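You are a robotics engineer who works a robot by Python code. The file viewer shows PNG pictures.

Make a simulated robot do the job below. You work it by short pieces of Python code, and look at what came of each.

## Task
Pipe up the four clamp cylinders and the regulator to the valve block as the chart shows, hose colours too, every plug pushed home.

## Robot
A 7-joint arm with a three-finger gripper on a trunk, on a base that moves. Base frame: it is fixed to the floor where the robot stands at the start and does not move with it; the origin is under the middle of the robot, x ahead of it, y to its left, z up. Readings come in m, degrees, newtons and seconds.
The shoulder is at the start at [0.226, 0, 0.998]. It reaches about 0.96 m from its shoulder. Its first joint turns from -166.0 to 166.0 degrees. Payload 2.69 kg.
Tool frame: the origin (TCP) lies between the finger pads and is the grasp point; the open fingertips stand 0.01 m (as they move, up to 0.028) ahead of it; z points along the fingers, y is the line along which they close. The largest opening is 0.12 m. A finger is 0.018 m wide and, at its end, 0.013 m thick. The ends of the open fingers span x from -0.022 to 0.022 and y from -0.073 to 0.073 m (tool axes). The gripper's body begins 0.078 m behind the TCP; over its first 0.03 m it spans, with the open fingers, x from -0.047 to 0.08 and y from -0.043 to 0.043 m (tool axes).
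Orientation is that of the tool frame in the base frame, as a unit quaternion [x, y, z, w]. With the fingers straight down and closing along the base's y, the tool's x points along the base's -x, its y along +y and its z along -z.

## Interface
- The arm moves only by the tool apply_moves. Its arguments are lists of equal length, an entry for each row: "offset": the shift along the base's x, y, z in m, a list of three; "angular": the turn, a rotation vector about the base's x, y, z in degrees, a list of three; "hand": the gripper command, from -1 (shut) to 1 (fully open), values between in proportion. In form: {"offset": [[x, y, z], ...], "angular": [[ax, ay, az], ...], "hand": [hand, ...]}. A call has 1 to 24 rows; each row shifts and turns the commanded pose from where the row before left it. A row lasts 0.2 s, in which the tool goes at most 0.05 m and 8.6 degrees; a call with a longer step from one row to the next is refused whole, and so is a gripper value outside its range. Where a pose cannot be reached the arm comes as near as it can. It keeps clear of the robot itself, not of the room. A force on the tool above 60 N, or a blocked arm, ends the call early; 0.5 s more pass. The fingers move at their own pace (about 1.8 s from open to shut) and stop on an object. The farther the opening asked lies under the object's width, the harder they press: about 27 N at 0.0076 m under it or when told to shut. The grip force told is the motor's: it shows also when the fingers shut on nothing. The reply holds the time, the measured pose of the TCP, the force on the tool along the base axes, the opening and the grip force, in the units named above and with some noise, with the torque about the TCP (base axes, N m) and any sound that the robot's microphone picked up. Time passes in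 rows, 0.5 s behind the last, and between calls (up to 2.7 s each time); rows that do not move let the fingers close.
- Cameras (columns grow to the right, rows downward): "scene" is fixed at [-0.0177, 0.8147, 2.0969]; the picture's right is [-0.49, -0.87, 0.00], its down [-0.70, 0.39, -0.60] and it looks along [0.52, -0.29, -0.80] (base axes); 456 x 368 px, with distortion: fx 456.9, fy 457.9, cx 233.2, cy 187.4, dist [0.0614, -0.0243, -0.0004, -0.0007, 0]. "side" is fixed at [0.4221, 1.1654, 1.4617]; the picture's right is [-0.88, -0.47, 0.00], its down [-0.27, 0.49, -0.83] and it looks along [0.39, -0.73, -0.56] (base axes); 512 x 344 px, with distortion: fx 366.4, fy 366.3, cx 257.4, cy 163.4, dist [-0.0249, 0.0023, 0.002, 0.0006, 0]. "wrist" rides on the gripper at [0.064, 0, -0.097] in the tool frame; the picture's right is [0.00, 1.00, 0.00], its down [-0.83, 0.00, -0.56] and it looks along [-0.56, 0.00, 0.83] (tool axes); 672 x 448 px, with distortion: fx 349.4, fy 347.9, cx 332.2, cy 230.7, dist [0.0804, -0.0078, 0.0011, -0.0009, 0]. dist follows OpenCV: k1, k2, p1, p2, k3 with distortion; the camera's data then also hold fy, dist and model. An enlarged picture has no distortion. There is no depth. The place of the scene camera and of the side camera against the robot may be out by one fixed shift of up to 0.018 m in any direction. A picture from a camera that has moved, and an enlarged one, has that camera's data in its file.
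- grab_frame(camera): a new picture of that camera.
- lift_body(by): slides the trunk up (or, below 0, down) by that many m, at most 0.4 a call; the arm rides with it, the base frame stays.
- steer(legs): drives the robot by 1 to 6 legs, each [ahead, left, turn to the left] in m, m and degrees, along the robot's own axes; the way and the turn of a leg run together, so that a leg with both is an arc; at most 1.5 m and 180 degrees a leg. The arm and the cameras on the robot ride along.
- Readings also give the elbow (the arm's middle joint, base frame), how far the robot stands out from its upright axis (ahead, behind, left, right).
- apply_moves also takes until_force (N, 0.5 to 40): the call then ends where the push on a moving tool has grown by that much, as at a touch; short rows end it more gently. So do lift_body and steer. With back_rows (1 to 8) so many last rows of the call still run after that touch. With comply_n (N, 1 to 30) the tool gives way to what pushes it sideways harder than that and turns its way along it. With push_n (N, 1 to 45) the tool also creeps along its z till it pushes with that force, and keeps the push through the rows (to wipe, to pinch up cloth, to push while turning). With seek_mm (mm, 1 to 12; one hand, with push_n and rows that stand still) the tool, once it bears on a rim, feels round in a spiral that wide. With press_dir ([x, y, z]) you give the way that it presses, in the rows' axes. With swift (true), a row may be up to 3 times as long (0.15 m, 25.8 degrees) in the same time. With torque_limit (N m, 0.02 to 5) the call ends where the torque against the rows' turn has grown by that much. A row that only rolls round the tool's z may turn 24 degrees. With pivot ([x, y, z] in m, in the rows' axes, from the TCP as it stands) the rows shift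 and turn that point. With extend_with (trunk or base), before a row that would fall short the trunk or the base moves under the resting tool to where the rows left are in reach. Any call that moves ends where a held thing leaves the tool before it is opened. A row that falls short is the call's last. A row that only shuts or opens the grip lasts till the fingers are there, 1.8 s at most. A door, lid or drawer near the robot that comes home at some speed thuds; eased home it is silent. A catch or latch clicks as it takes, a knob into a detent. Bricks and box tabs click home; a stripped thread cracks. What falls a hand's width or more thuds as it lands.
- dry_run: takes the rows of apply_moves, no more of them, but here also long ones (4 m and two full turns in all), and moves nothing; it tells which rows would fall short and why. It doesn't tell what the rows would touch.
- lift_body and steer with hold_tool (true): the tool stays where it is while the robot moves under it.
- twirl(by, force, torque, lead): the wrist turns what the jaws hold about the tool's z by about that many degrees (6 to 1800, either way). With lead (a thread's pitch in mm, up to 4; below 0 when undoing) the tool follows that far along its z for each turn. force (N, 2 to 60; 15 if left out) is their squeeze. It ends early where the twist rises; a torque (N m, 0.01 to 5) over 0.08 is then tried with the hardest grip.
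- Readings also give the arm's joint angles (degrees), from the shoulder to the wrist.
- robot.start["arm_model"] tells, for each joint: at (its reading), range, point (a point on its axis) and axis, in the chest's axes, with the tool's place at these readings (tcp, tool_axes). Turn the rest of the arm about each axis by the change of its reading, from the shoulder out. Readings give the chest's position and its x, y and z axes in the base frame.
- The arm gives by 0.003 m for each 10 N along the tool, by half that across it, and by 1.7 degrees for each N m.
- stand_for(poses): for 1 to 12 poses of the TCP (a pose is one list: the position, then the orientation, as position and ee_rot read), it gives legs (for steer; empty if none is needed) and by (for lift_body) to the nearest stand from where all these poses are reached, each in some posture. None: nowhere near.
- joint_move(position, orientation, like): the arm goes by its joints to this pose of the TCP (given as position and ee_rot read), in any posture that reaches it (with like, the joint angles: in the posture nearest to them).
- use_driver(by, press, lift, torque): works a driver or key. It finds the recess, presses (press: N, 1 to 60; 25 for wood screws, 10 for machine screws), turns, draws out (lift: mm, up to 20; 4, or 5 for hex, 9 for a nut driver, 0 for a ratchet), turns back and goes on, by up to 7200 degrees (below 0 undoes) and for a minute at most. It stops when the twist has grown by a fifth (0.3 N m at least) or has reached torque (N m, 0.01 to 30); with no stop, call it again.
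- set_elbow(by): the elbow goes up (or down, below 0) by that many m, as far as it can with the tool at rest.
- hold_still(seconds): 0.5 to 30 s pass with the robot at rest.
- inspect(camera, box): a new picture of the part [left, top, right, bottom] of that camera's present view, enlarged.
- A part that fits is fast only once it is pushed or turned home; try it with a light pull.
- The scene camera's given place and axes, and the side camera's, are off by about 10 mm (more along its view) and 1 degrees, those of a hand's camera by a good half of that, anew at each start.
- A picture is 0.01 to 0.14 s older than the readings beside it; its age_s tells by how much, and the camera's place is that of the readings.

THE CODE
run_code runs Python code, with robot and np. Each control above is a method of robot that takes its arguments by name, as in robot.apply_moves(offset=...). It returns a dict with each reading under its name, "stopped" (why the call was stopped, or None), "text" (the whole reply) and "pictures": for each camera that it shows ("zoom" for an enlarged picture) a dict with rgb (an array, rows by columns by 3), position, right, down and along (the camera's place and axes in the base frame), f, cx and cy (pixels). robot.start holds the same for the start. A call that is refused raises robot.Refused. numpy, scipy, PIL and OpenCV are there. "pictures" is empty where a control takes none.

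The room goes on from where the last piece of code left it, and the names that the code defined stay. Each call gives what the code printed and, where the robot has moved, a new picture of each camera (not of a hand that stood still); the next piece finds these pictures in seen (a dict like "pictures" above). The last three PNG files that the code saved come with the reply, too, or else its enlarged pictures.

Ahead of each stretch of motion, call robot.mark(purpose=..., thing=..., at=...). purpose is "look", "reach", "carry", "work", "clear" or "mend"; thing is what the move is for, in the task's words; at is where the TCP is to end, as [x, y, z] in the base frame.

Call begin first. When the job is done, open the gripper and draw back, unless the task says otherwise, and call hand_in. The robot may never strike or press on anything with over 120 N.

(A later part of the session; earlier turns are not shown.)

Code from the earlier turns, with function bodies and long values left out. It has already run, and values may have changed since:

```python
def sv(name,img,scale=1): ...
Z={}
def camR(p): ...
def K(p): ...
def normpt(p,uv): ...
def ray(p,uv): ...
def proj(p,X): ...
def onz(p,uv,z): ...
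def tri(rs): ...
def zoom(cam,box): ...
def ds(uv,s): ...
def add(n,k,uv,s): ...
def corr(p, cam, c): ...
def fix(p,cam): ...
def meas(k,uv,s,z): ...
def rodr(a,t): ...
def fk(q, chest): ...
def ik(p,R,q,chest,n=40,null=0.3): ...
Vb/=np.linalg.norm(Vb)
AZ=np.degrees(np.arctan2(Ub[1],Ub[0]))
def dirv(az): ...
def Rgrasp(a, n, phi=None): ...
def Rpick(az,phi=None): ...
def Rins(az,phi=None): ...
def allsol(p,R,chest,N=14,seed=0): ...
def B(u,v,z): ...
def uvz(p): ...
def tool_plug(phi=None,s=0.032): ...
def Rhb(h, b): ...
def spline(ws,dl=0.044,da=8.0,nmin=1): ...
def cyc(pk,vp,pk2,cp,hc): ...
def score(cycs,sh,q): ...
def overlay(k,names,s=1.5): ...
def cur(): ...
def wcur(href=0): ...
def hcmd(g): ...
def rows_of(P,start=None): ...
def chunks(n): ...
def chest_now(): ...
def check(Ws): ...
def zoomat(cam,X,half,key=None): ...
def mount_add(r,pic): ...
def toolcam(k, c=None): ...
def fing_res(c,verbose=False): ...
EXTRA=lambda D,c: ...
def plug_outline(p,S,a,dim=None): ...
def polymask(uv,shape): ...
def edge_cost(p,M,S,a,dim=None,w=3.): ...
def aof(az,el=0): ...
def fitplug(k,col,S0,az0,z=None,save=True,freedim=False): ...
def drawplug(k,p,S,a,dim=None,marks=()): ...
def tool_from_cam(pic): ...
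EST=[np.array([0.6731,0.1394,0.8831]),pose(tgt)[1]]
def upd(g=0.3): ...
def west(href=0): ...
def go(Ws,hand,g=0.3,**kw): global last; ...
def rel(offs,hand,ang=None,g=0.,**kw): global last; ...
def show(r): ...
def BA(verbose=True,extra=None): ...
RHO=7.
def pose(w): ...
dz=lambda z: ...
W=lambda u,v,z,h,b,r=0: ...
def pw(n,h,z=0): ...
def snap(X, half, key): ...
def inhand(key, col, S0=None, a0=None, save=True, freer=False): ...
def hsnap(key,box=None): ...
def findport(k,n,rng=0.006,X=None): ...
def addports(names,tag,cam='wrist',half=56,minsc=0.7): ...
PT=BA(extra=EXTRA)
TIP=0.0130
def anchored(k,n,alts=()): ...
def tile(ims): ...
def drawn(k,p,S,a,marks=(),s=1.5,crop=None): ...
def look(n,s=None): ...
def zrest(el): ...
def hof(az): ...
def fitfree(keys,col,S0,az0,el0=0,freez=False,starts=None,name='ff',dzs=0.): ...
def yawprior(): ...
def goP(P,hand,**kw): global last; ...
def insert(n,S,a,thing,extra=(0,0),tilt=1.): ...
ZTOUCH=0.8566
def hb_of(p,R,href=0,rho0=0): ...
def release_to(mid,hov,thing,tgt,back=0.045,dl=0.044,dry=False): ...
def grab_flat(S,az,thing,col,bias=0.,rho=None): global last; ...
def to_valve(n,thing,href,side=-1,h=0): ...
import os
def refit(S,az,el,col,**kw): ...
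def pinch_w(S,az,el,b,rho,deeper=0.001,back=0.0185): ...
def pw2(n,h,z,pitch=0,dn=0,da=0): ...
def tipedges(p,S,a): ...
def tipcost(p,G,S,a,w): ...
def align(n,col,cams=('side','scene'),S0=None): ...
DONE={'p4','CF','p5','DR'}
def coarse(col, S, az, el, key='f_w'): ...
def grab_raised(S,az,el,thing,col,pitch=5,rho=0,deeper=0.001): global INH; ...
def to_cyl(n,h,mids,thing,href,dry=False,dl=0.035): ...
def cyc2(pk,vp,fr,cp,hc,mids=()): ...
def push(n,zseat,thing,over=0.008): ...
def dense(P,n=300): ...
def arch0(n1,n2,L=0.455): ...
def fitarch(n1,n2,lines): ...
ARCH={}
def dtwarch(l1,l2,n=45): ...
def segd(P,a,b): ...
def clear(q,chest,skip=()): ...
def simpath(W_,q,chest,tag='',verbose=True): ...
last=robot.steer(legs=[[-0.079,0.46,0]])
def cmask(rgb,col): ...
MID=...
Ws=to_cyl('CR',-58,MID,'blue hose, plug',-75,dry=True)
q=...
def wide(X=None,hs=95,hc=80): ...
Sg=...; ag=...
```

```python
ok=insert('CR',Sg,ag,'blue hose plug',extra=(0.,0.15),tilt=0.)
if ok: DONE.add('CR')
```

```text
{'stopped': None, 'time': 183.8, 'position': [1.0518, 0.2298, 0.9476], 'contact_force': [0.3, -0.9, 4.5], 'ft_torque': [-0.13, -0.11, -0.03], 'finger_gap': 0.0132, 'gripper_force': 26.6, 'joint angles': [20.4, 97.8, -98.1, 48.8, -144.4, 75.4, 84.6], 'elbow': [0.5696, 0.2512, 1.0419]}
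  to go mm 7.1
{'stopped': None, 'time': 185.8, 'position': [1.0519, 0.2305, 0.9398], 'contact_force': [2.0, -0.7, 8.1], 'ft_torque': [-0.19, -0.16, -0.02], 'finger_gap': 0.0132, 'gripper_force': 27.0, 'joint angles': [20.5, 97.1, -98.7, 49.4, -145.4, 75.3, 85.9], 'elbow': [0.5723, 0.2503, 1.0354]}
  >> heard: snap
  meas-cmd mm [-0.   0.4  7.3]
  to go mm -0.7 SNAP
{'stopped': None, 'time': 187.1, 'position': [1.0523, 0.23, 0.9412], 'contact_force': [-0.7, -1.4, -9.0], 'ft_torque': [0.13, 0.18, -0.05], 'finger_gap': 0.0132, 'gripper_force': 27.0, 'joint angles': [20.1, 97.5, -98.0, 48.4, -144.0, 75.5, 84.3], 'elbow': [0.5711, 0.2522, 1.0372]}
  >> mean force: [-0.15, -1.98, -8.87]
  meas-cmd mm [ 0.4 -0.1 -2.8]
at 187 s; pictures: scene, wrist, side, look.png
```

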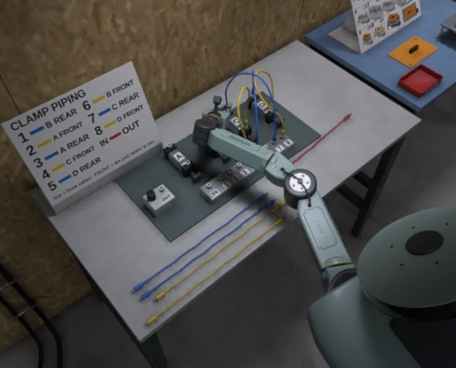

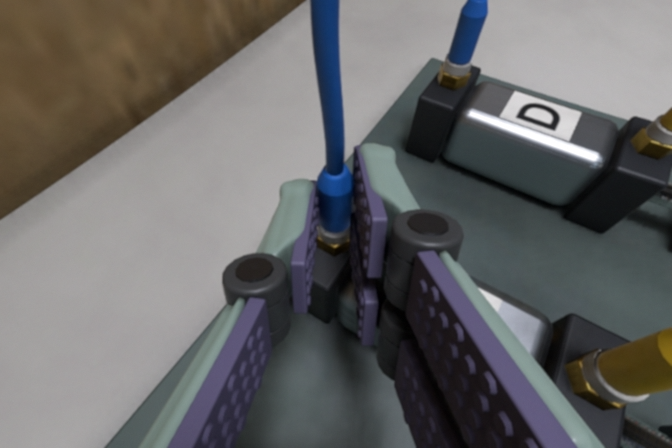

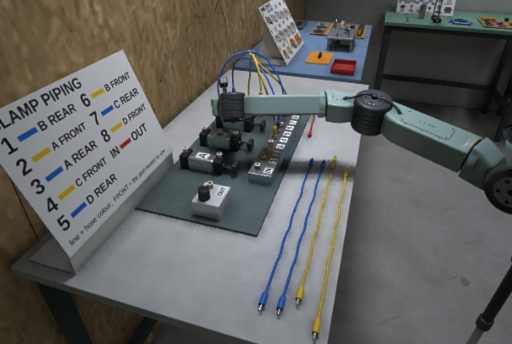

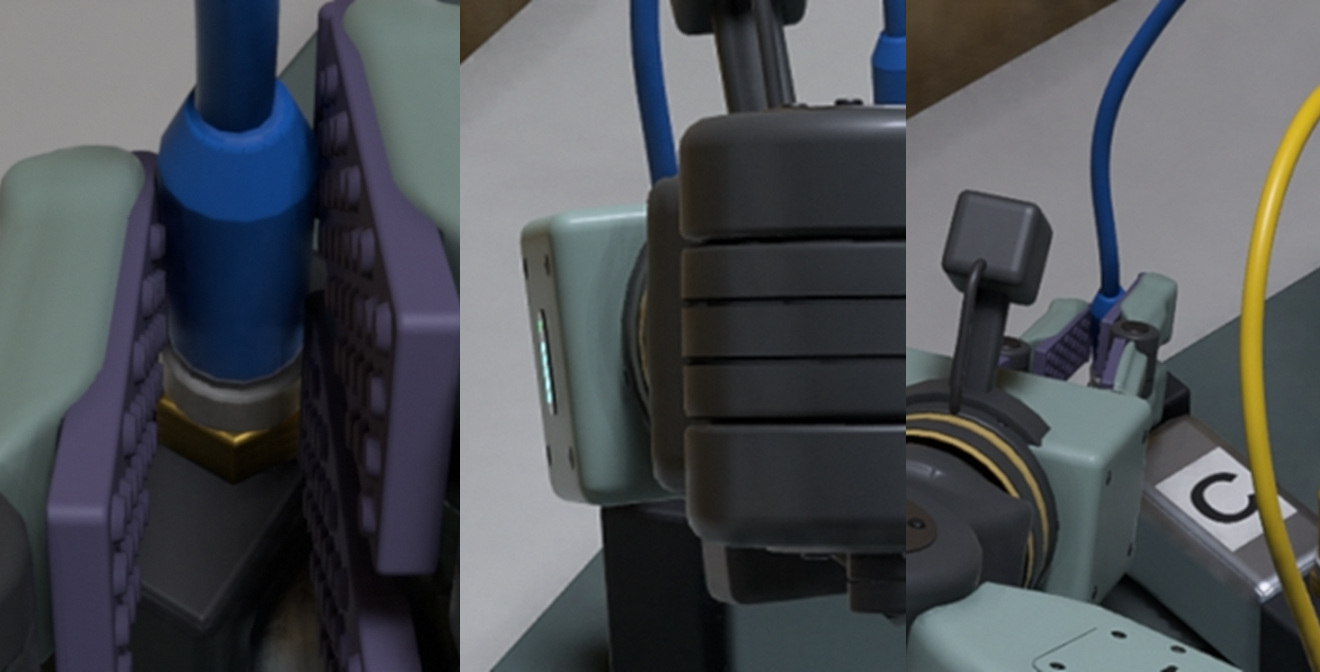

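```python
def push(n,zseat,thing,over=0.0085):
    d=EST[0][2]-zseat+over; k=int(np.ceil(d/0.0018))
    r=rel([[0,0,-d/k]]*k,-1,until_force=25); sn='snap' in r['text'] or 'click' in r['text']; print('  to go mm %.1f'%((r['position'][2]-zseat)*1e3),'SNAP' if sn else 'no snap')
    if not sn: look(n); return False
    robot.mark(purpose='work',thing=thing+': light pull to check',at=[round(float(v),3) for v in (EST[0][0],EST[0][1],zseat+.002)])
    d=max(r['contact_force'][2],0)*0.00053+0.0025
    r=rel([[0,0,d*.5],[0,0,d*.3],[0,0,d*.2],[0,0,0],[0,0,0]],-1); look(n); return True
ARCH['CR']=dense(arch0('p7','CR'),120)
S=PT['y2i']+TIP*Vb; zoomat('side',S,22,'f_s2'); S,az=fitplug('f_s2','y',S,AZ-90,save=False)
tgt=np.r_[S[:2],ZTOUCH,hof(az),0,RHO]; hov=tgt+dz(0.035)
MID=[W(0.11,-0.09,0.975,-52,78),W(-0.07,-0.02,0.985,-5,48,1),W(-0.21,-0.08,0.935,65,12,5)]
release_to(MID,hov,'yellow hose, first plug (for port 6)',tgt,back=0.06,dry=True)
```

```text
fit f_s2 [0.603  0.2779 0.8552] uv [-0.2318 -0.1088  0.8552] h 90.0 score 0.59 []
model 26 err 0.0000 q [ 67. 111. -73. 131. -80. 100. -34.] minmarg [97. 12. 46. 16. 23. 13. 76.] elbow zmin 1.06 clear 0.040 fing-CR row 0
dry: every row is in reach
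at 187 s; pictures: scene, wrist, side, 420_zoom.png
```

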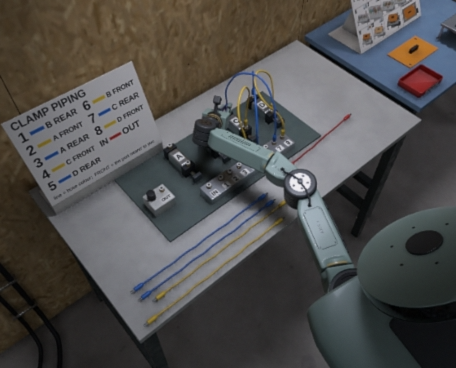

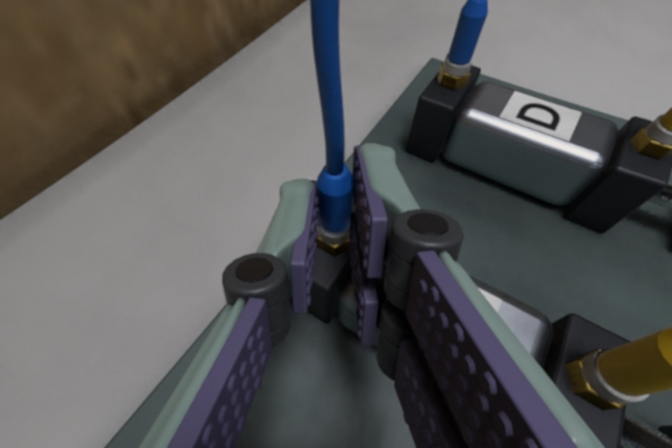

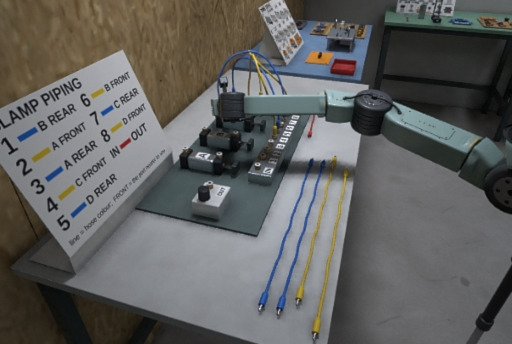

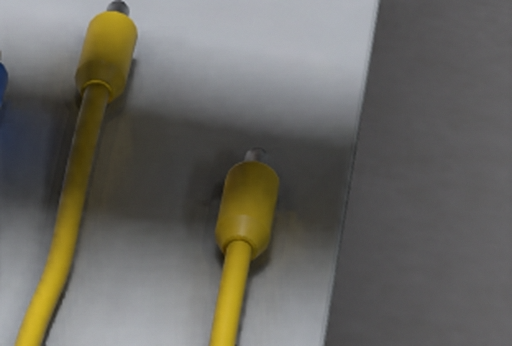

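```python
if release_to(MID,hov,'yellow hose, first plug (for port 6)',tgt,back=0.06):
    wide(); snap(tgt[:3],110,'f_w'); S,az=fitplug('f_w','y',S,az)
```

```text
model 26 err 0.0000 q [ 67. 111. -73. 131. -80. 100. -34.] minmarg [97. 12. 46. 16. 23. 13. 76.] elbow zmin 1.06 clear 0.040 fing-CR row 0
dry: every row is in reach
{'stopped': None, 'time': 188.2, 'position': [1.0431, 0.2399, 0.9432], 'contact_force': [-0.1, 0.3, -0.7], 'ft_torque': [-0.01, 0.02, -0.02], 'finger_gap': 0.0226, 'gripper_force': 0.0, 'joint angles': [21.3, 98.0, -98.1, 52.4, -144.6, 77.7, 86.3], 'elbow': [0.5666, 0.247, 1.0419]}
  meas-cmd mm [-0.7  1.   0.2]
{'stopped': None, 'time': 191.3, 'position': [0.7255, 0.3945, 1.0197], 'contact_force': [1.2, -0.9, 0.8], 'ft_torque': [0.03, 0.01, 0.0], 'finger_gap': 0.0226, 'gripper_force': 0.1, 'joint angles': [51.3, 100.5, -60.5, 110.6, -88.9, 97.4, 48.3], 'elbow': [0.4666, 0.0884, 1.0771]}
  meas-cmd mm [0.4 0.7 1.5] deg [ 0.43 -0.01  0.2 ]
{'stopped': None, 'time': 194.5, 'position': [0.5939, 0.2994, 0.9166], 'contact_force': [0.5, -0.5, -0.5], 'ft_torque': [0.05, -0.01, 0.02], 'finger_gap': 0.0226, 'gripper_force': 0.1, 'joint angles': [66.8, 109.0, -72.4, 131.5, -80.8, 101.7, -34.3], 'elbow': [0.3866, 0.047, 1.1228]}
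  meas-cmd mm [-1.9  0.8 -1. ] deg [-0.03 -0.05  0.35]
fit f_w [0.6032 0.2747 0.8552] uv [-0.2322 -0.1119  0.8552] h 90.1 score 0.41 []
at 194 s; pictures: scene, wrist, side, ar_s.png, ar_c.png, f_w.png
```

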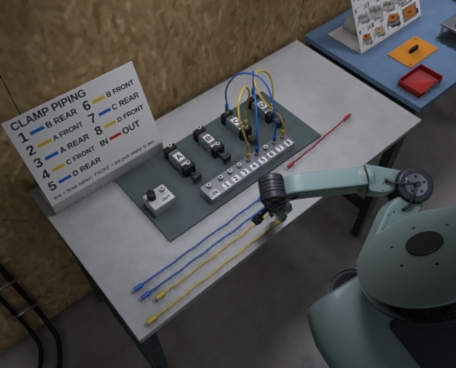

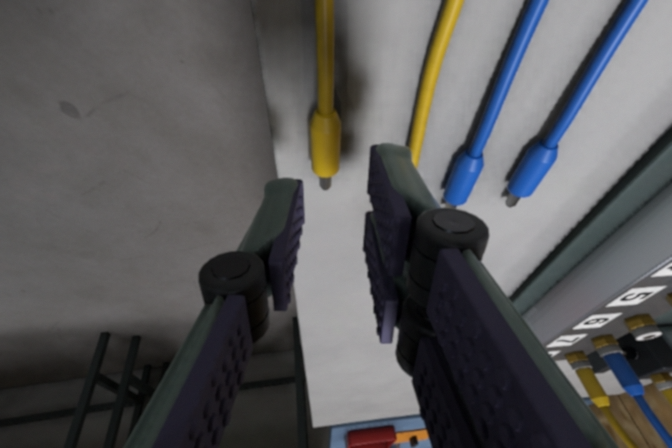

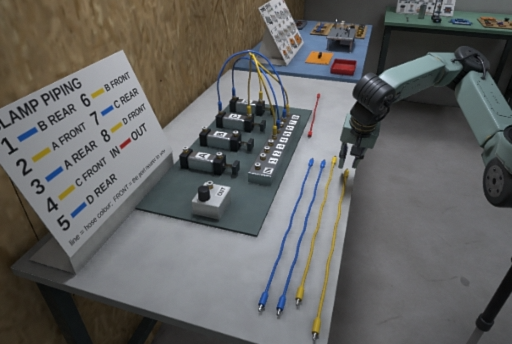

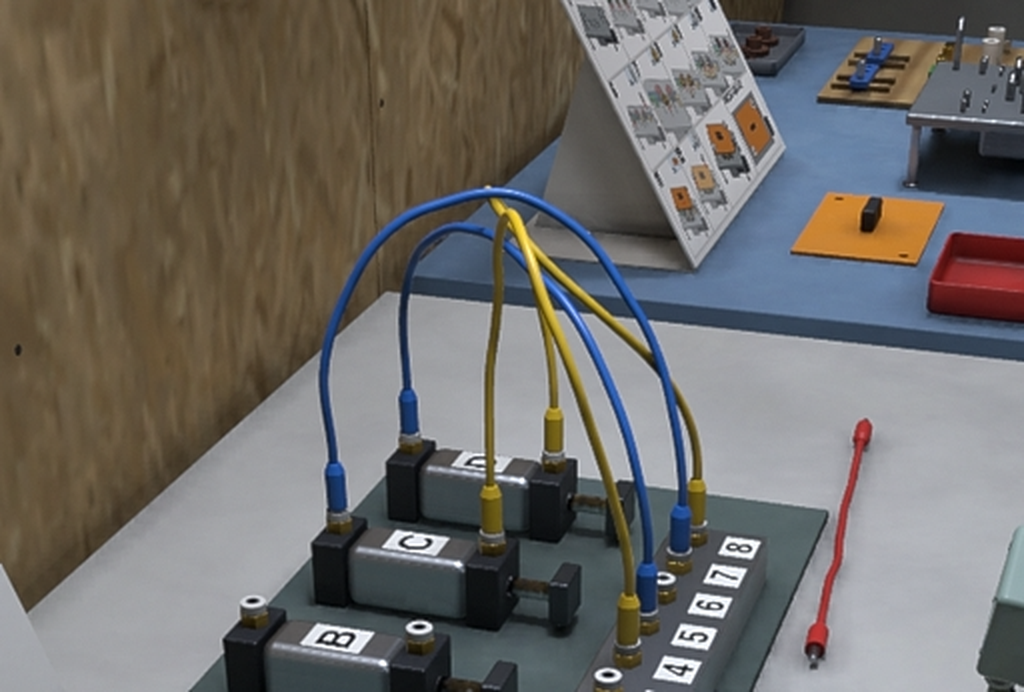

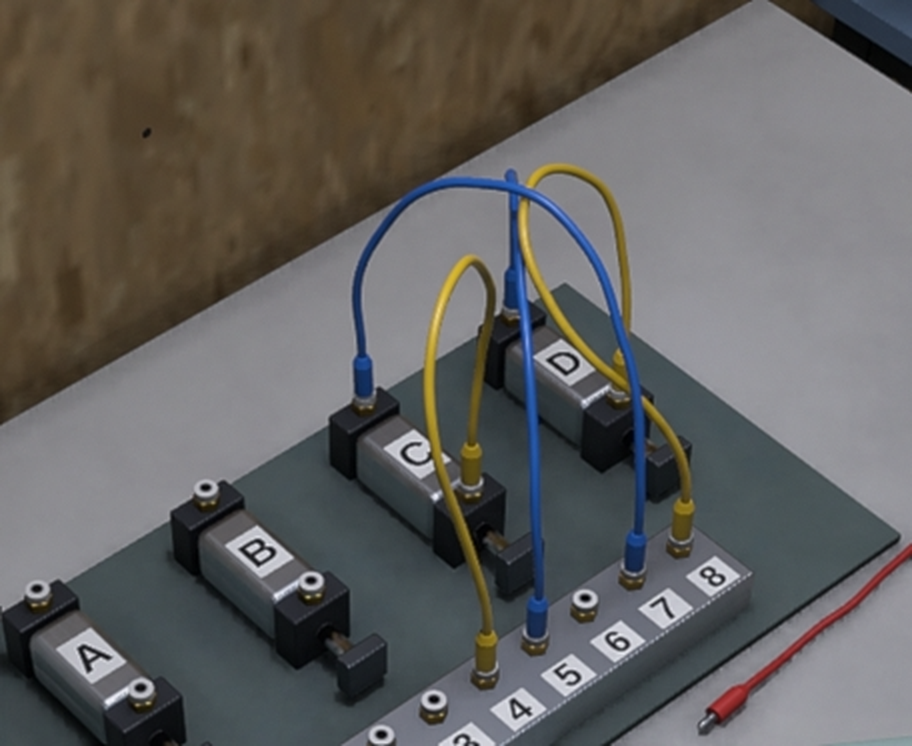

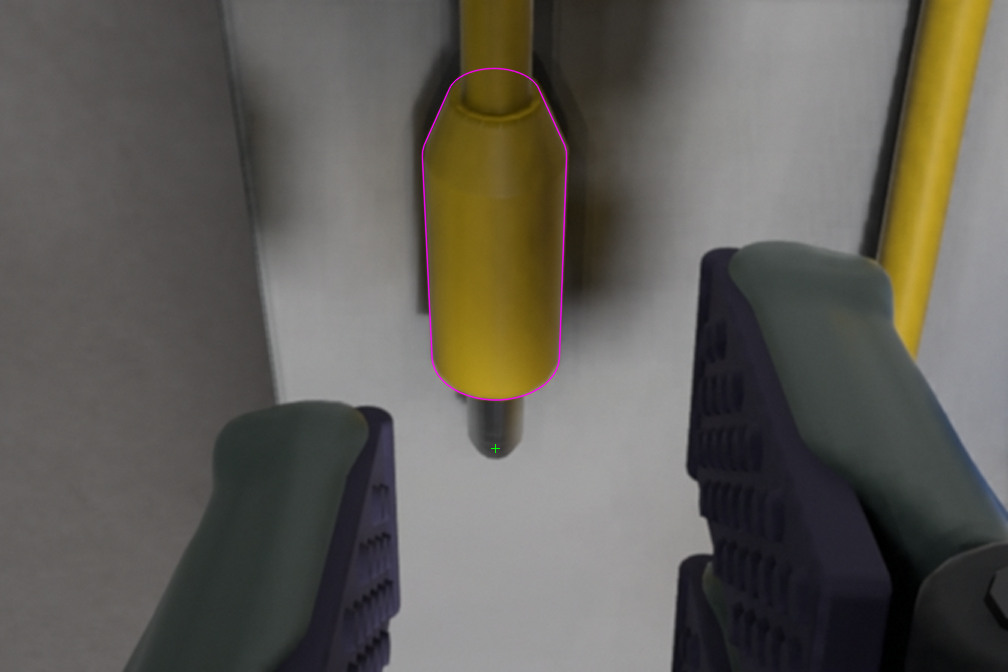

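```python
def to_valve(n,thing,href,h=0):
    robot.mark(purpose='carry',thing=thing+' to valve port '+n,at=pose(pw(n,h))[0].round(3).tolist())
    w0=west(href); end=pw(n,h,0.025); u,v,_=uvz(PT[n]); v0=uvz(w0[:3])[1]
    Ws=spline([w0,w0+[0,0,.03,0,2,-1],W(-0.065,v+0.07*(v0-v),0.948,h+0.12*(w0[3]-h),78),W(-0.015,v,0.939,h,89),end+dz(0.004),end],dl=0.035,da=7.8); Ws=np.r_[[w0+dz(0.005)],Ws]; check(Ws)
    return go(Ws,-1)
if grab_flat(S,az,'yellow hose, first plug (for port 6)','y'):
    if to_valve('p6','yellow hose, plug',90): Sg,ag=align('p6','y')
```

```text
{'stopped': None, 'time': 195.4, 'position': [0.5956, 0.295, 0.8863], 'contact_force': [-0.4, -0.6, 0.2], 'ft_torque': [0.01, -0.03, 0.0], 'finger_gap': 0.0226, 'gripper_force': 0.1, 'joint angles': [66.9, 107.2, -76.7, 133.2, -84.8, 99.5, -33.4], 'elbow': [0.3875, 0.0443, 1.109]}
  meas-cmd mm [-0.5  0.3 -0.3] deg [0.24 0.01 0.02]
{'stopped': None, 'time': 198.9, 'position': [0.5972, 0.2964, 0.8806], 'contact_force': [1.5, 0.1, 3.4], 'ft_torque': [0.0, -0.09, 0.0], 'finger_gap': 0.0127, 'gripper_force': 27.2, 'joint angles': [66.8, 106.9, -77.5, 133.4, -85.5, 99.1, -32.5], 'elbow': [0.3872, 0.0451, 1.1054]}
  >> mean force: [2.04, 0.08, 2.6] | a touch in row 8; it went on from row 10
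  touch height vs expected mm -2.0
in hand: along,y,n (mm), pitch,yaw [-1.24  0.09  0.38 -0.3  -0.74] score 0.47
model 19 err 0.0000 q [  84.   80.  -79.  115. -123.   38.   29.] minmarg [ 75.  14.  68.  14.  41.  16. 131.] elbow zmin 0.94 clear 0.013 fing-CR row 18
dry: every row is in reach
{'stopped': None, 'time': 203.2, 'position': [0.8315, 0.1727, 0.9474], 'contact_force': [-0.2, 0.0, -0.5], 'ft_torque': [-0.01, -0.03, -0.03], 'finger_gap': 0.0127, 'gripper_force': 26.5, 'joint angles': [83.4, 76.1, -75.9, 114.9, -122.8, 41.3, 25.7], 'elbow': [0.2955, 0.0001, 0.9168]}
  meas-cmd mm [-0.7 -0.4 -2. ] deg [-0.1   0.13 -0.02]
  anchor al_wrist p6 shift mm [-1.3  0.6 -0.8] sc 1.10
  anchor al_side p6 shift mm [ 0.5  0.3 -0.1] sc 1.23
  anchor al_scene p6 shift mm [ 0.2  0.2 -0. ] sc 1.36
in hand along,y,n mm / pitch,yaw [-1.    0.08  0.82 -0.54 -0.73] scores [0.46, 0.27, 0.17]
tip - hole: n -0.7 y -0.5 z 11.6 mm; lean n -0.6 y 0.8 deg
at 206 s; pictures: scene, wrist, side, ih.png, al.png
```

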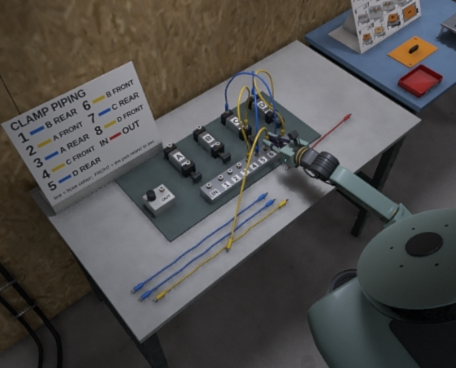

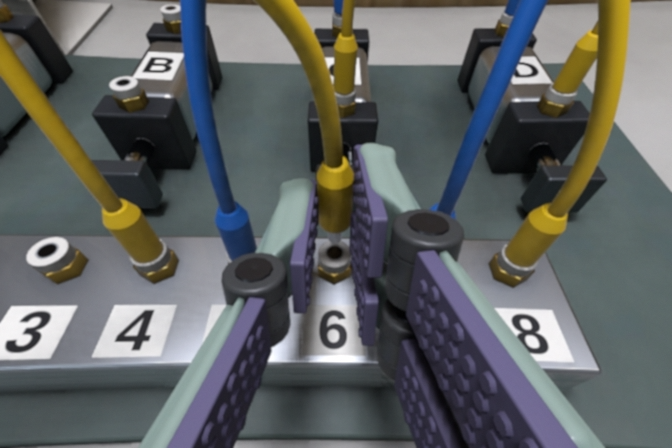

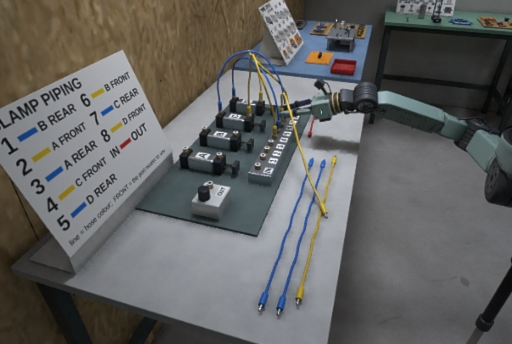

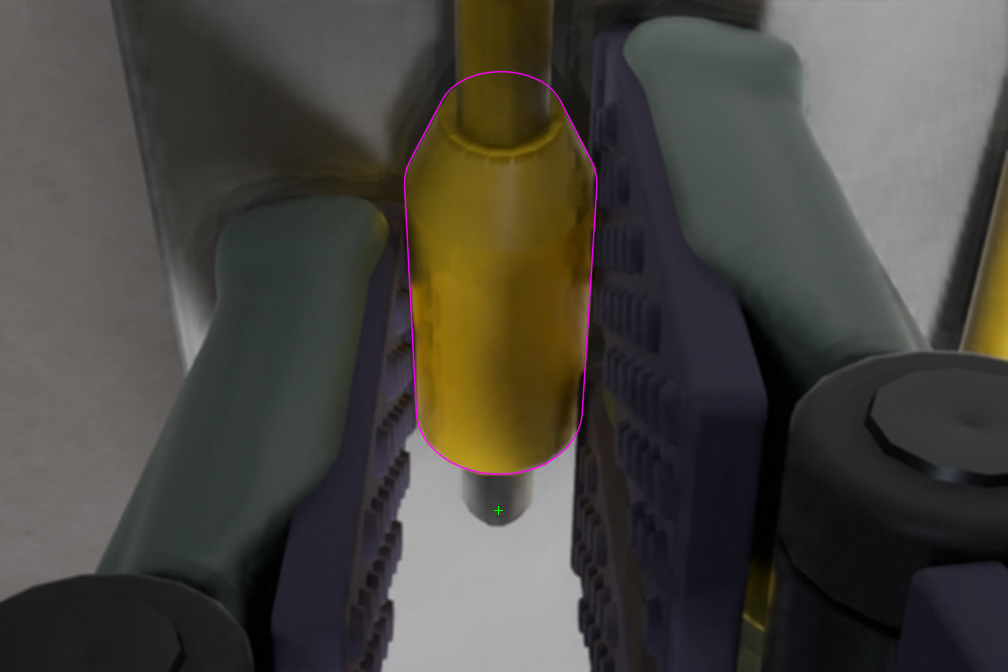

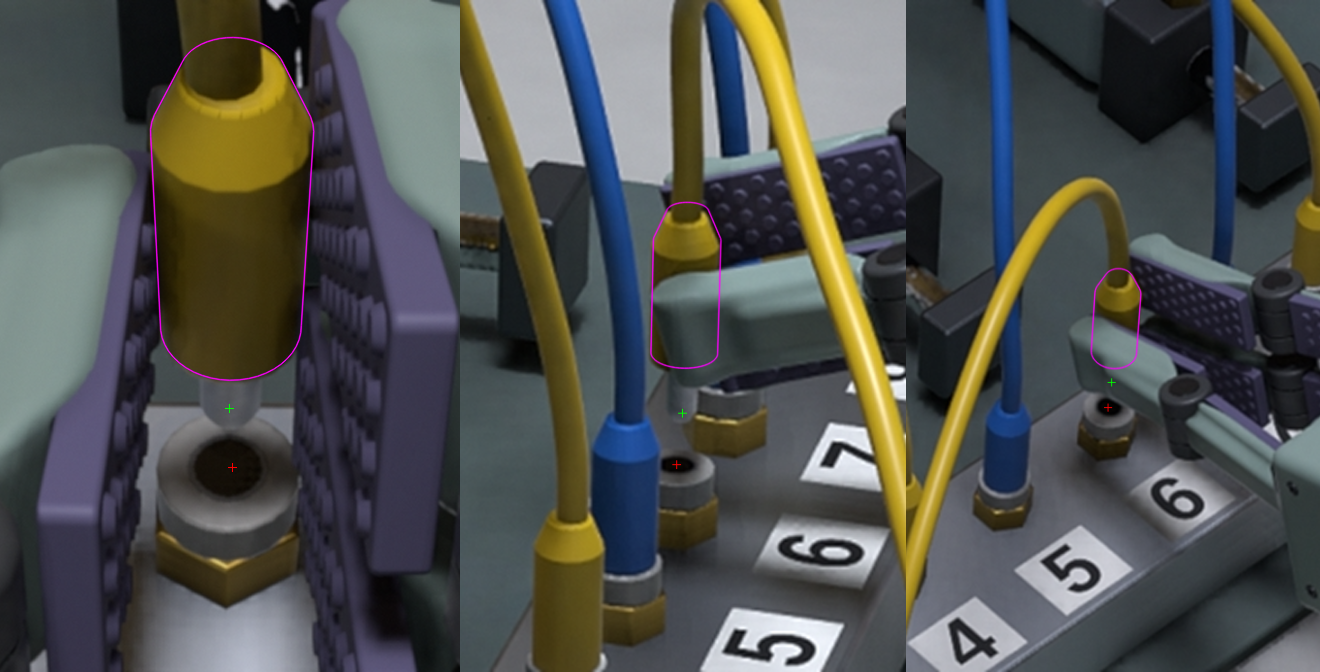

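```python
ok=insert('p6',Sg,ag,'yellow hose plug',extra=(0.,-0.55),tilt=0.)
if ok: DONE.add('p6')
p=fix(robot.grab_frame(camera='scene')['pictures']['scene'],'scene'); X=onz(p,(228.5,248),0.856); d=X-PT['p6']; az=np.degrees(np.arctan2(d[1],d[0])); print(uvz(X),hof(az))
zoomat('side',X,30,'f_s2'); zoomat('scene',X,34,'f_c2')
S,az=coarse('y',X,az,19,'f_c2'); S,az,el=fitfree(['f_c2','f_s2'],'y',S,az,19); os.utime('look.png')
```

```text
{'stopped': None, 'time': 209.1, 'position': [0.8323, 0.1724, 0.9313], 'contact_force': [-1.1, -1.3, 2.3], 'ft_torque': [-0.05, -0.06, -0.03], 'finger_gap': 0.0127, 'gripper_force': 27.0, 'joint angles': [83.7, 74.0, -77.3, 115.0, -124.8, 40.5, 25.1], 'elbow': [0.2962, 0.0049, 0.9013]}
  to go mm 7.1
{'stopped': None, 'time': 211.0, 'position': [0.8319, 0.1735, 0.9244], 'contact_force': [-1.4, -2.2, 13.7], 'ft_torque': [-0.02, -0.35, -0.06], 'finger_gap': 0.0127, 'gripper_force': 27.0, 'joint angles': [84.3, 72.5, -78.5, 115.2, -126.7, 39.0, 25.0], 'elbow': [0.2921, 0.0042, 0.8922]}
  meas-cmd mm [-0.8  0.3  8.7]
  to go mm 0.2 no snap
[-0.2009  0.0869  0.856 ] -59.55675462667567
coarse -0.45 0 -3 -10
plug [0.5964 0.4773 0.8552] uvz [-0.2008  0.0883  0.8552] h -58.2 el 19.0 above rest 0.0 mm shifts [-0.9  0.7] scores [0.38, 0.35]
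at 211 s; pictures: scene, wrist, side, ff.png, look.png
```

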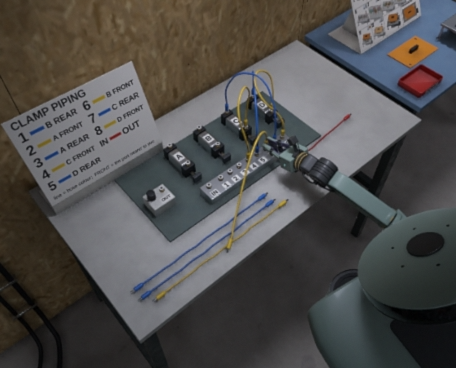

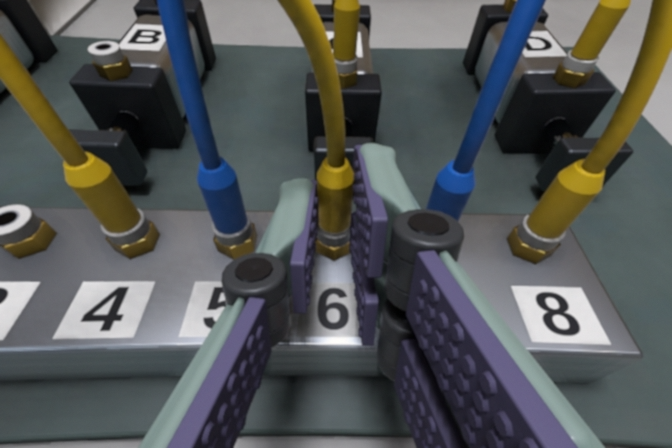

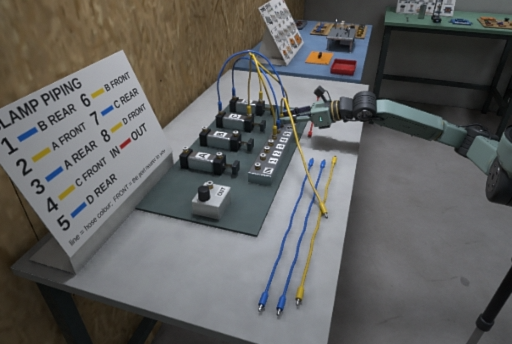

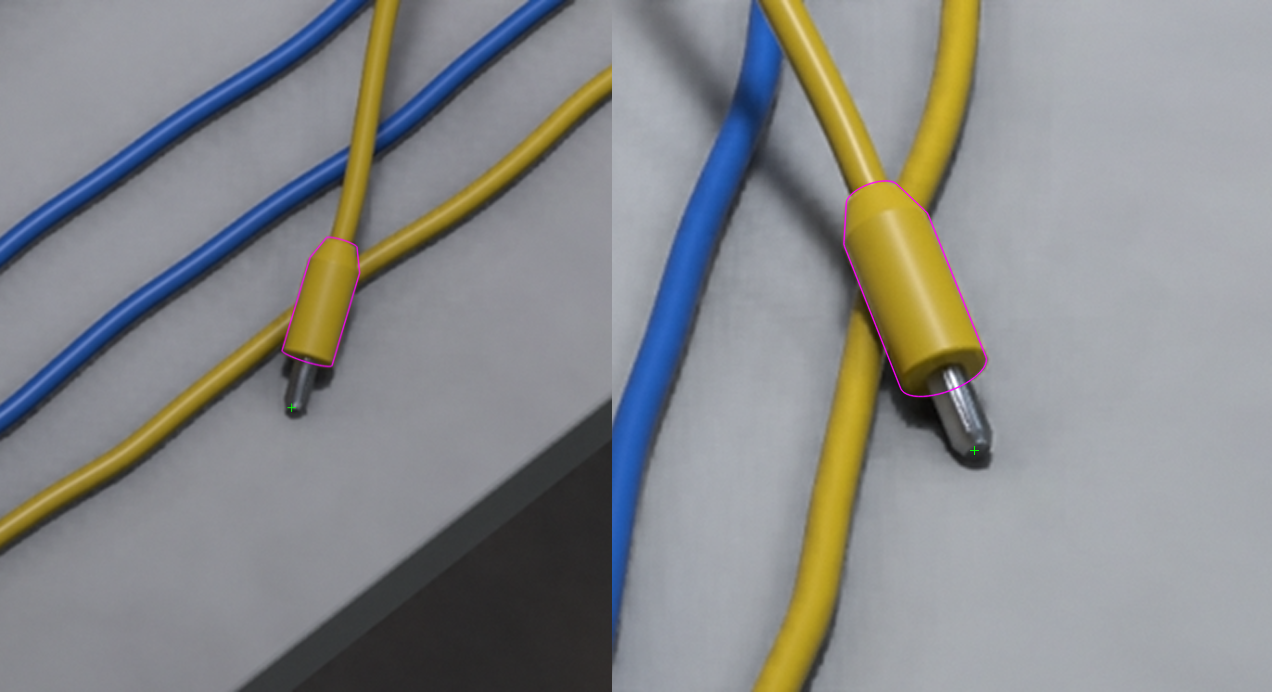

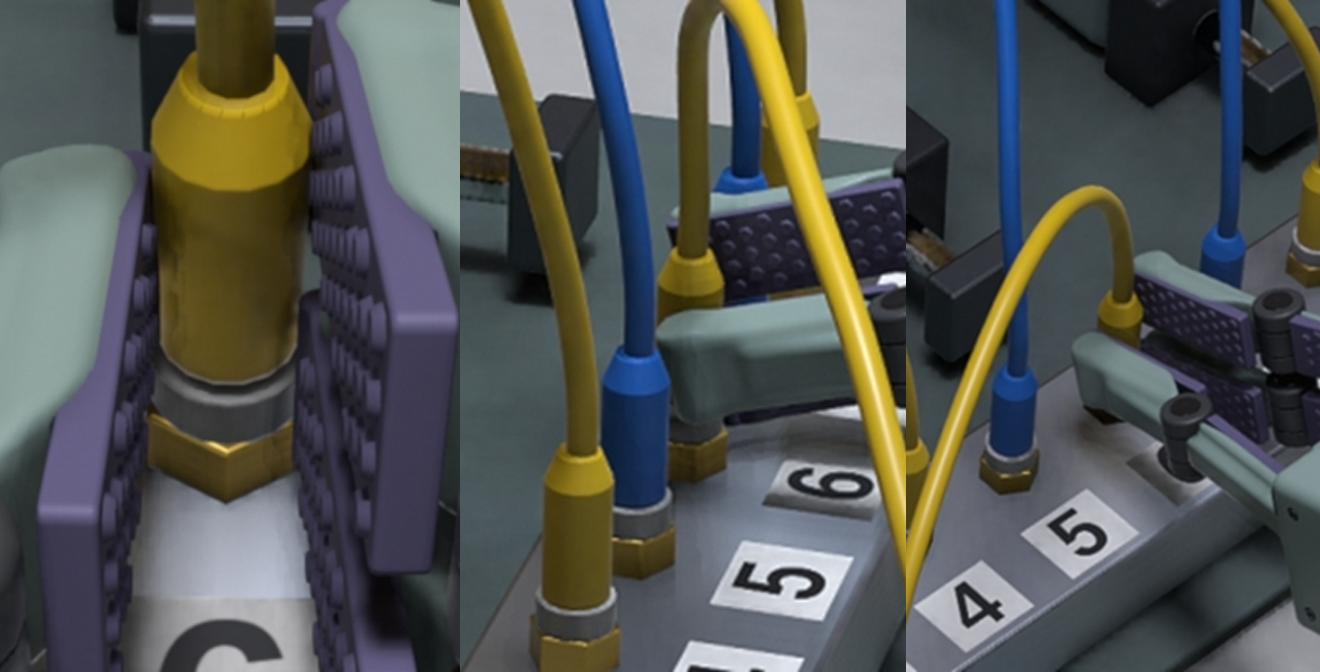

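```python
def push_more(n,thing,d=0.005):
    r=rel([[0,0,-d/4]]*4+[[0,0,0]],-1,until_force=14); sn='snap' in r['text']; print('SNAP' if sn else 'no snap')
    if not sn: look(n); return False
    robot.mark(purpose='work',thing=thing+': light pull to check',at=[round(float(v),3) for v in r['position']])
    d=max(r['contact_force'][2],0)*0.00053+0.0025
    r=rel([[0,0,d*.5],[0,0,d*.3],[0,0,d*.2],[0,0,0],[0,0,0]],-1); look(n); return True
if push_more('p6','yellow hose plug'): DONE.add('p6')
```

```text
{'stopped': None, 'time': 212.2, 'position': [0.8313, 0.1737, 0.923], 'contact_force': [0.5, 0.4, 20.4], 'ft_torque': [0.08, -0.49, 0.01], 'finger_gap': 0.0127, 'gripper_force': 26.9, 'joint angles': [84.6, 71.9, -78.7, 115.3, -127.1, 38.3, 24.7], 'elbow': [0.2857, 0.008, 0.8901]}
  >> heard: snap
  meas-cmd mm [-1.4  0.5 12.3]
SNAP
{'stopped': None, 'time': 213.3, 'position': [0.8321, 0.1719, 0.9242], 'contact_force': [-3.1, 0.1, 0.4], 'ft_torque': [0.0, 0.03, -0.03], 'finger_gap': 0.0127, 'gripper_force': 27.2, 'joint angles': [84.1, 73.3, -78.1, 115.0, -125.3, 40.1, 24.8], 'elbow': [0.2915, 0.0054, 0.8986]}
  >> mean force: [-3.34, -0.88, -0.23]
  meas-cmd mm [-0.6 -1.3  0.2]
at 213 s; pictures: scene, wrist, side, look.png
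```

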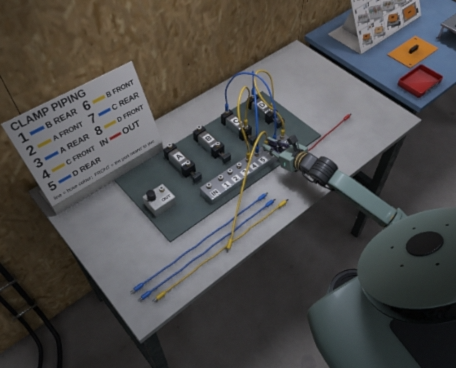

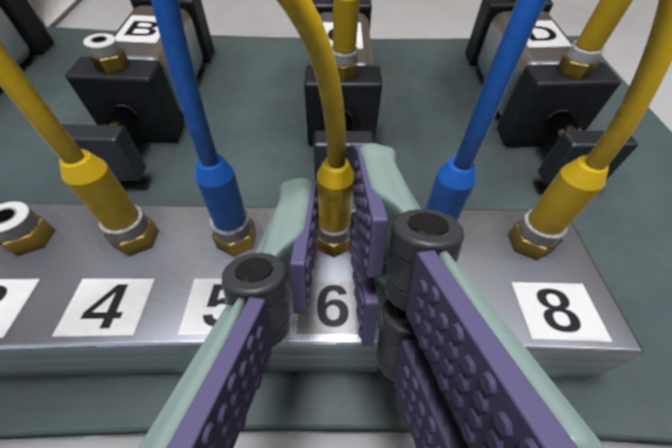

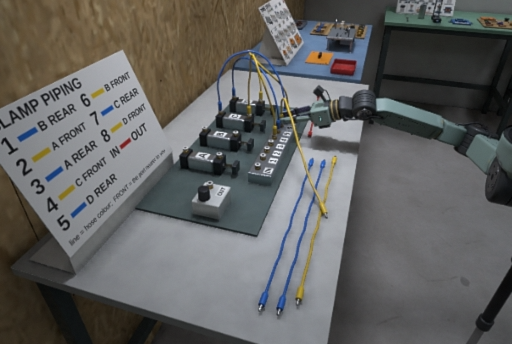

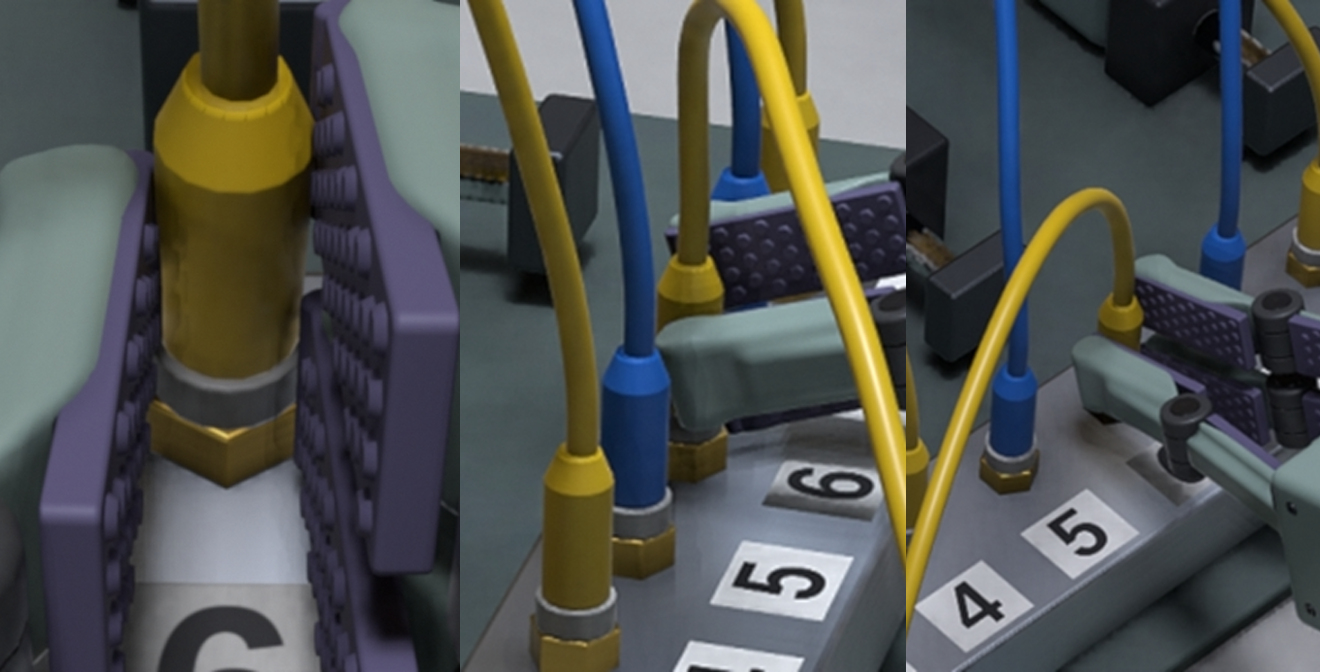

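```python
def pullcheck(r,thing,n):
    robot.mark(purpose='work',thing=thing+': light pull to check',at=[round(float(v),3) for v in r['position']])
    d=0.5*(max(r['contact_force'][2],0)*0.0006+(r['position'][2]-EST[0][2]))+0.0033
    r=rel([[0,0,d*.5],[0,0,d*.3],[0,0,d*.2],[0,0,0],[0,0,0]],-1)
    if r['contact_force'][2]>-1.5: rel([[0,0,.002],[0,0,0],[0,0,0]],-1)
    look(n); return True
def push(n,zseat,thing,over=0.010):
    d=EST[0][2]-zseat+over; k=int(np.ceil(d/0.0018))
    r=rel([[0,0,-d/k]]*k,-1,until_force=25); sn='snap' in r['text']; print('  to go mm %.1f'%((r['position'][2]-zseat)*1e3),'SNAP' if sn else 'no snap')
    if not sn and not r['stopped'] and r['position'][2]-zseat<0.003:
        r=rel([[0,0,-.0012]]*4+[[0,0,0]],-1,until_force=12); sn='snap' in r['text']
    if not sn: look(n); return False
    return pullcheck(r,thing,n)
def freehose(n,S):
    d=S-PT[n]; d[2]=0; L=np.linalg.norm(d); d/=L
    return dense([np.r_[(PT[n]+d*s*L/.396)[:2],z] for s,z in [(0,.933),(.012,.975),(.045,1.005),(.09,1.01),(.15,.985),(.22,.94),(.29,.895)]],80)
robot.mark(purpose='work',thing='yellow hose plug in port 6: light pull to check',at=EST[0].round(3).tolist())
rel([[0,0,.0025],[0,0,0],[0,0,0]],-1)
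ARCH['free']=freehose('p6',S)
tgt=pinch_w(S,az,el,el-5,0); hov=tgt+dz(0.035)
if last['contact_force'][2]<-1.5 and release_to([W(-0.16,-0.18,0.965,-20,62),W(-0.215,0.0,0.94,-48,26)],hov,'yellow hose, second plug (for B front)',tgt,back=0.055):
    S,az,el=refit(S,az,el,'y')
```

```text
{'stopped': None, 'time': 214.0, 'position': [0.8323, 0.1719, 0.9245], 'contact_force': [-3.9, 0.9, -5.4], 'ft_torque': [-0.06, 0.16, -0.01], 'finger_gap': 0.0127, 'gripper_force': 27.0, 'joint angles': [83.9, 73.7, -78.0, 114.9, -124.7, 40.5, 24.8], 'elbow': [0.2877, -0.0002, 0.9024]}
  >> mean force: [-4.82, -0.38, -5.77]
  meas-cmd mm [-0.4 -1.3 -2. ]
model 15 err 0.0000 q [ 46. 108. -75. 116. -63.  92. 120.] minmarg [69. 11. 69. 13. 43. 16. 52.] elbow zmin 0.90 clear 0.040 fing-free row 0
dry: every row is in reach
{'stopped': None, 'time': 215.2, 'position': [0.8232, 0.1727, 0.9242], 'contact_force': [0.5, -0.3, 0.5], 'ft_torque': [-0.02, 0.02, 0.01], 'finger_gap': 0.0232, 'gripper_force': 0.0, 'joint angles': [85.7, 73.0, -78.0, 116.7, -124.8, 40.4, 24.7], 'elbow': [0.2808, 0.0033, 0.8978]}
  meas-cmd mm [ 2.3  1.8 -1.3]
{'stopped': None, 'time': 218.7, 'position': [0.6045, 0.4664, 0.9218], 'contact_force': [-0.1, -0.7, -0.5], 'ft_torque': [0.0, -0.02, 0.0], 'finger_gap': 0.0227, 'gripper_force': 0.1, 'joint angles': [46.9, 108.8, -76.0, 116.1, -62.5, 91.4, 119.6], 'elbow': [0.4805, 0.1214, 1.1191]}
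  meas-cmd mm [-1.2 -0.8  0.6] deg [-0.14  0.11 -0.18]
plug [0.5973 0.4785 0.8554] uvz [-0.1997  0.0893  0.8554] h -57.9 el 19.9 above rest 0.0 mm shifts [0.4 0.5 1.5 0.4] scores [0.43, 0.34, 0.31]
at 219 s; pictures: scene, wrist, side, ff.png
```

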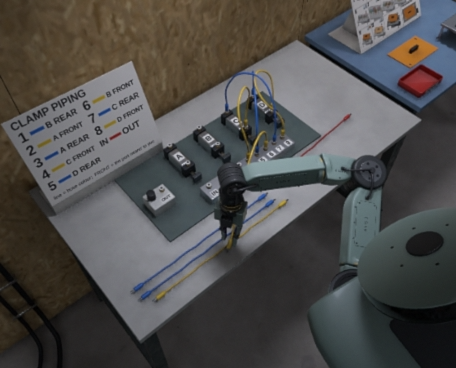

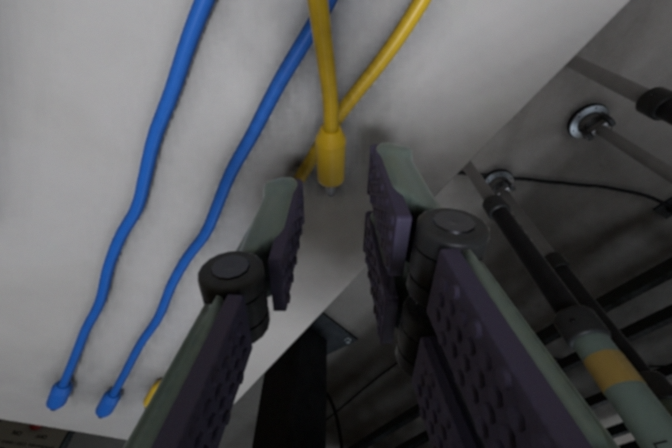

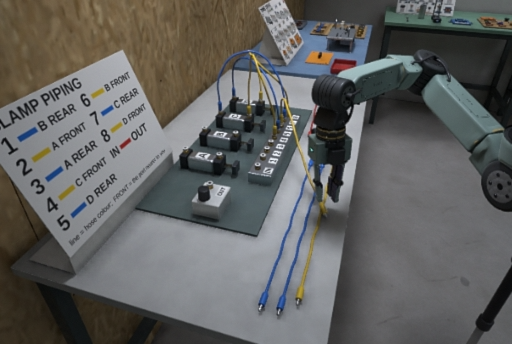

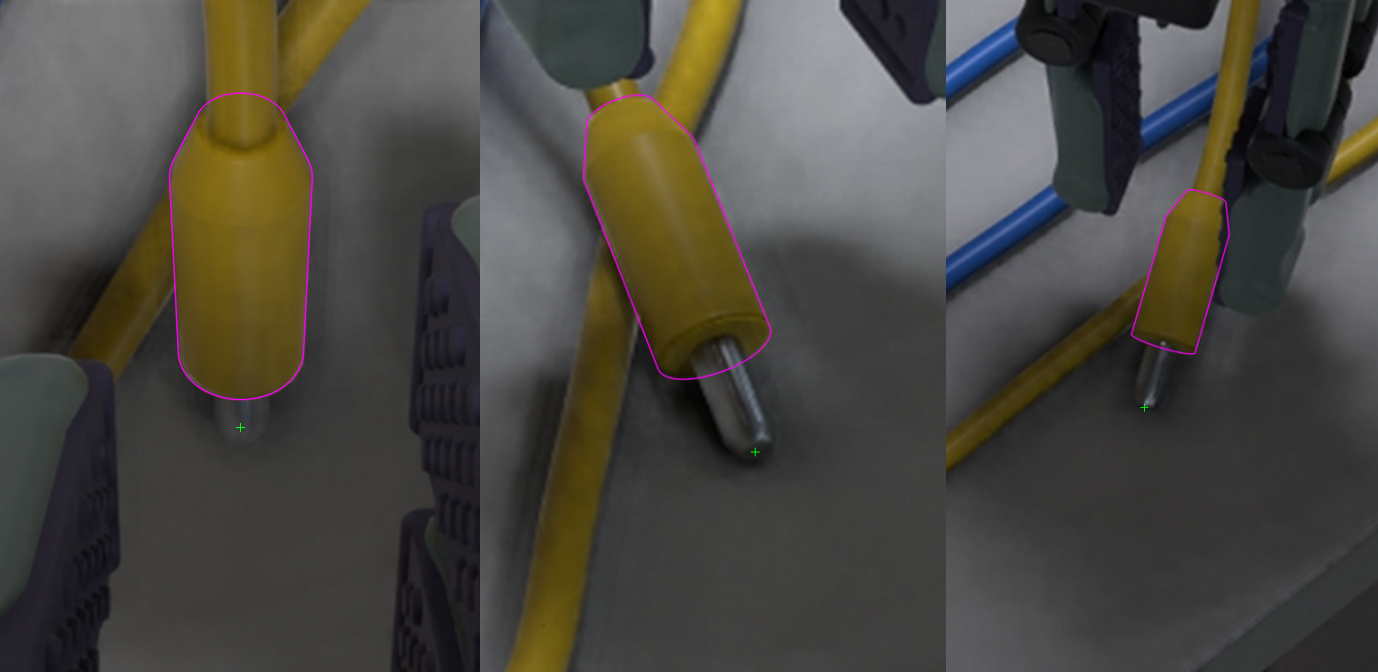

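```python
del ARCH['free']
ok=grab_raised(S,az,el,'yellow hose, second plug (for B front)','y',pitch=2,rho=3,deeper=0.0008); print(ok)
MID=[W(-.09,-.02,1.01,-50,55,1),W(.035,-.09,1.06,-42,80),W(.103,-.126,1.01,-38,87)]
Ws=to_cyl('BF',-38,MID,'yellow hose, plug',-58,dry=True)
```

```text
{'stopped': None, 'time': 221.1, 'position': [0.6066, 0.4701, 0.8869], 'contact_force': [-0.4, 0.3, -0.1], 'ft_torque': [-0.02, 0.03, -0.03], 'finger_gap': 0.0131, 'gripper_force': 26.9, 'joint angles': [43.6, 109.5, -81.7, 117.4, -66.5, 89.9, 122.7], 'elbow': [0.488, 0.1388, 1.1222]}
  >> mean force: [-0.22, 0.13, -0.16]
  meas-cmd mm [ 0.2 -0.5  0.4] deg [-0.05 -0.08 -0.12]
in hand: along,y,n (mm), pitch,yaw [-0.34  0.3   0.34  1.41 -1.6 ] score 0.49
True
model 17 err 0.0000 q [  40.  105.  -95.  101. -145.   83.   96.] minmarg [121.   5.  52.  30.  19.   8.  49.] elbow zmin 1.09 clear 0.035 fing-CF row 12
dry: every row is in reach
at 221 s; pictures: scene, wrist, side, ih.png
```

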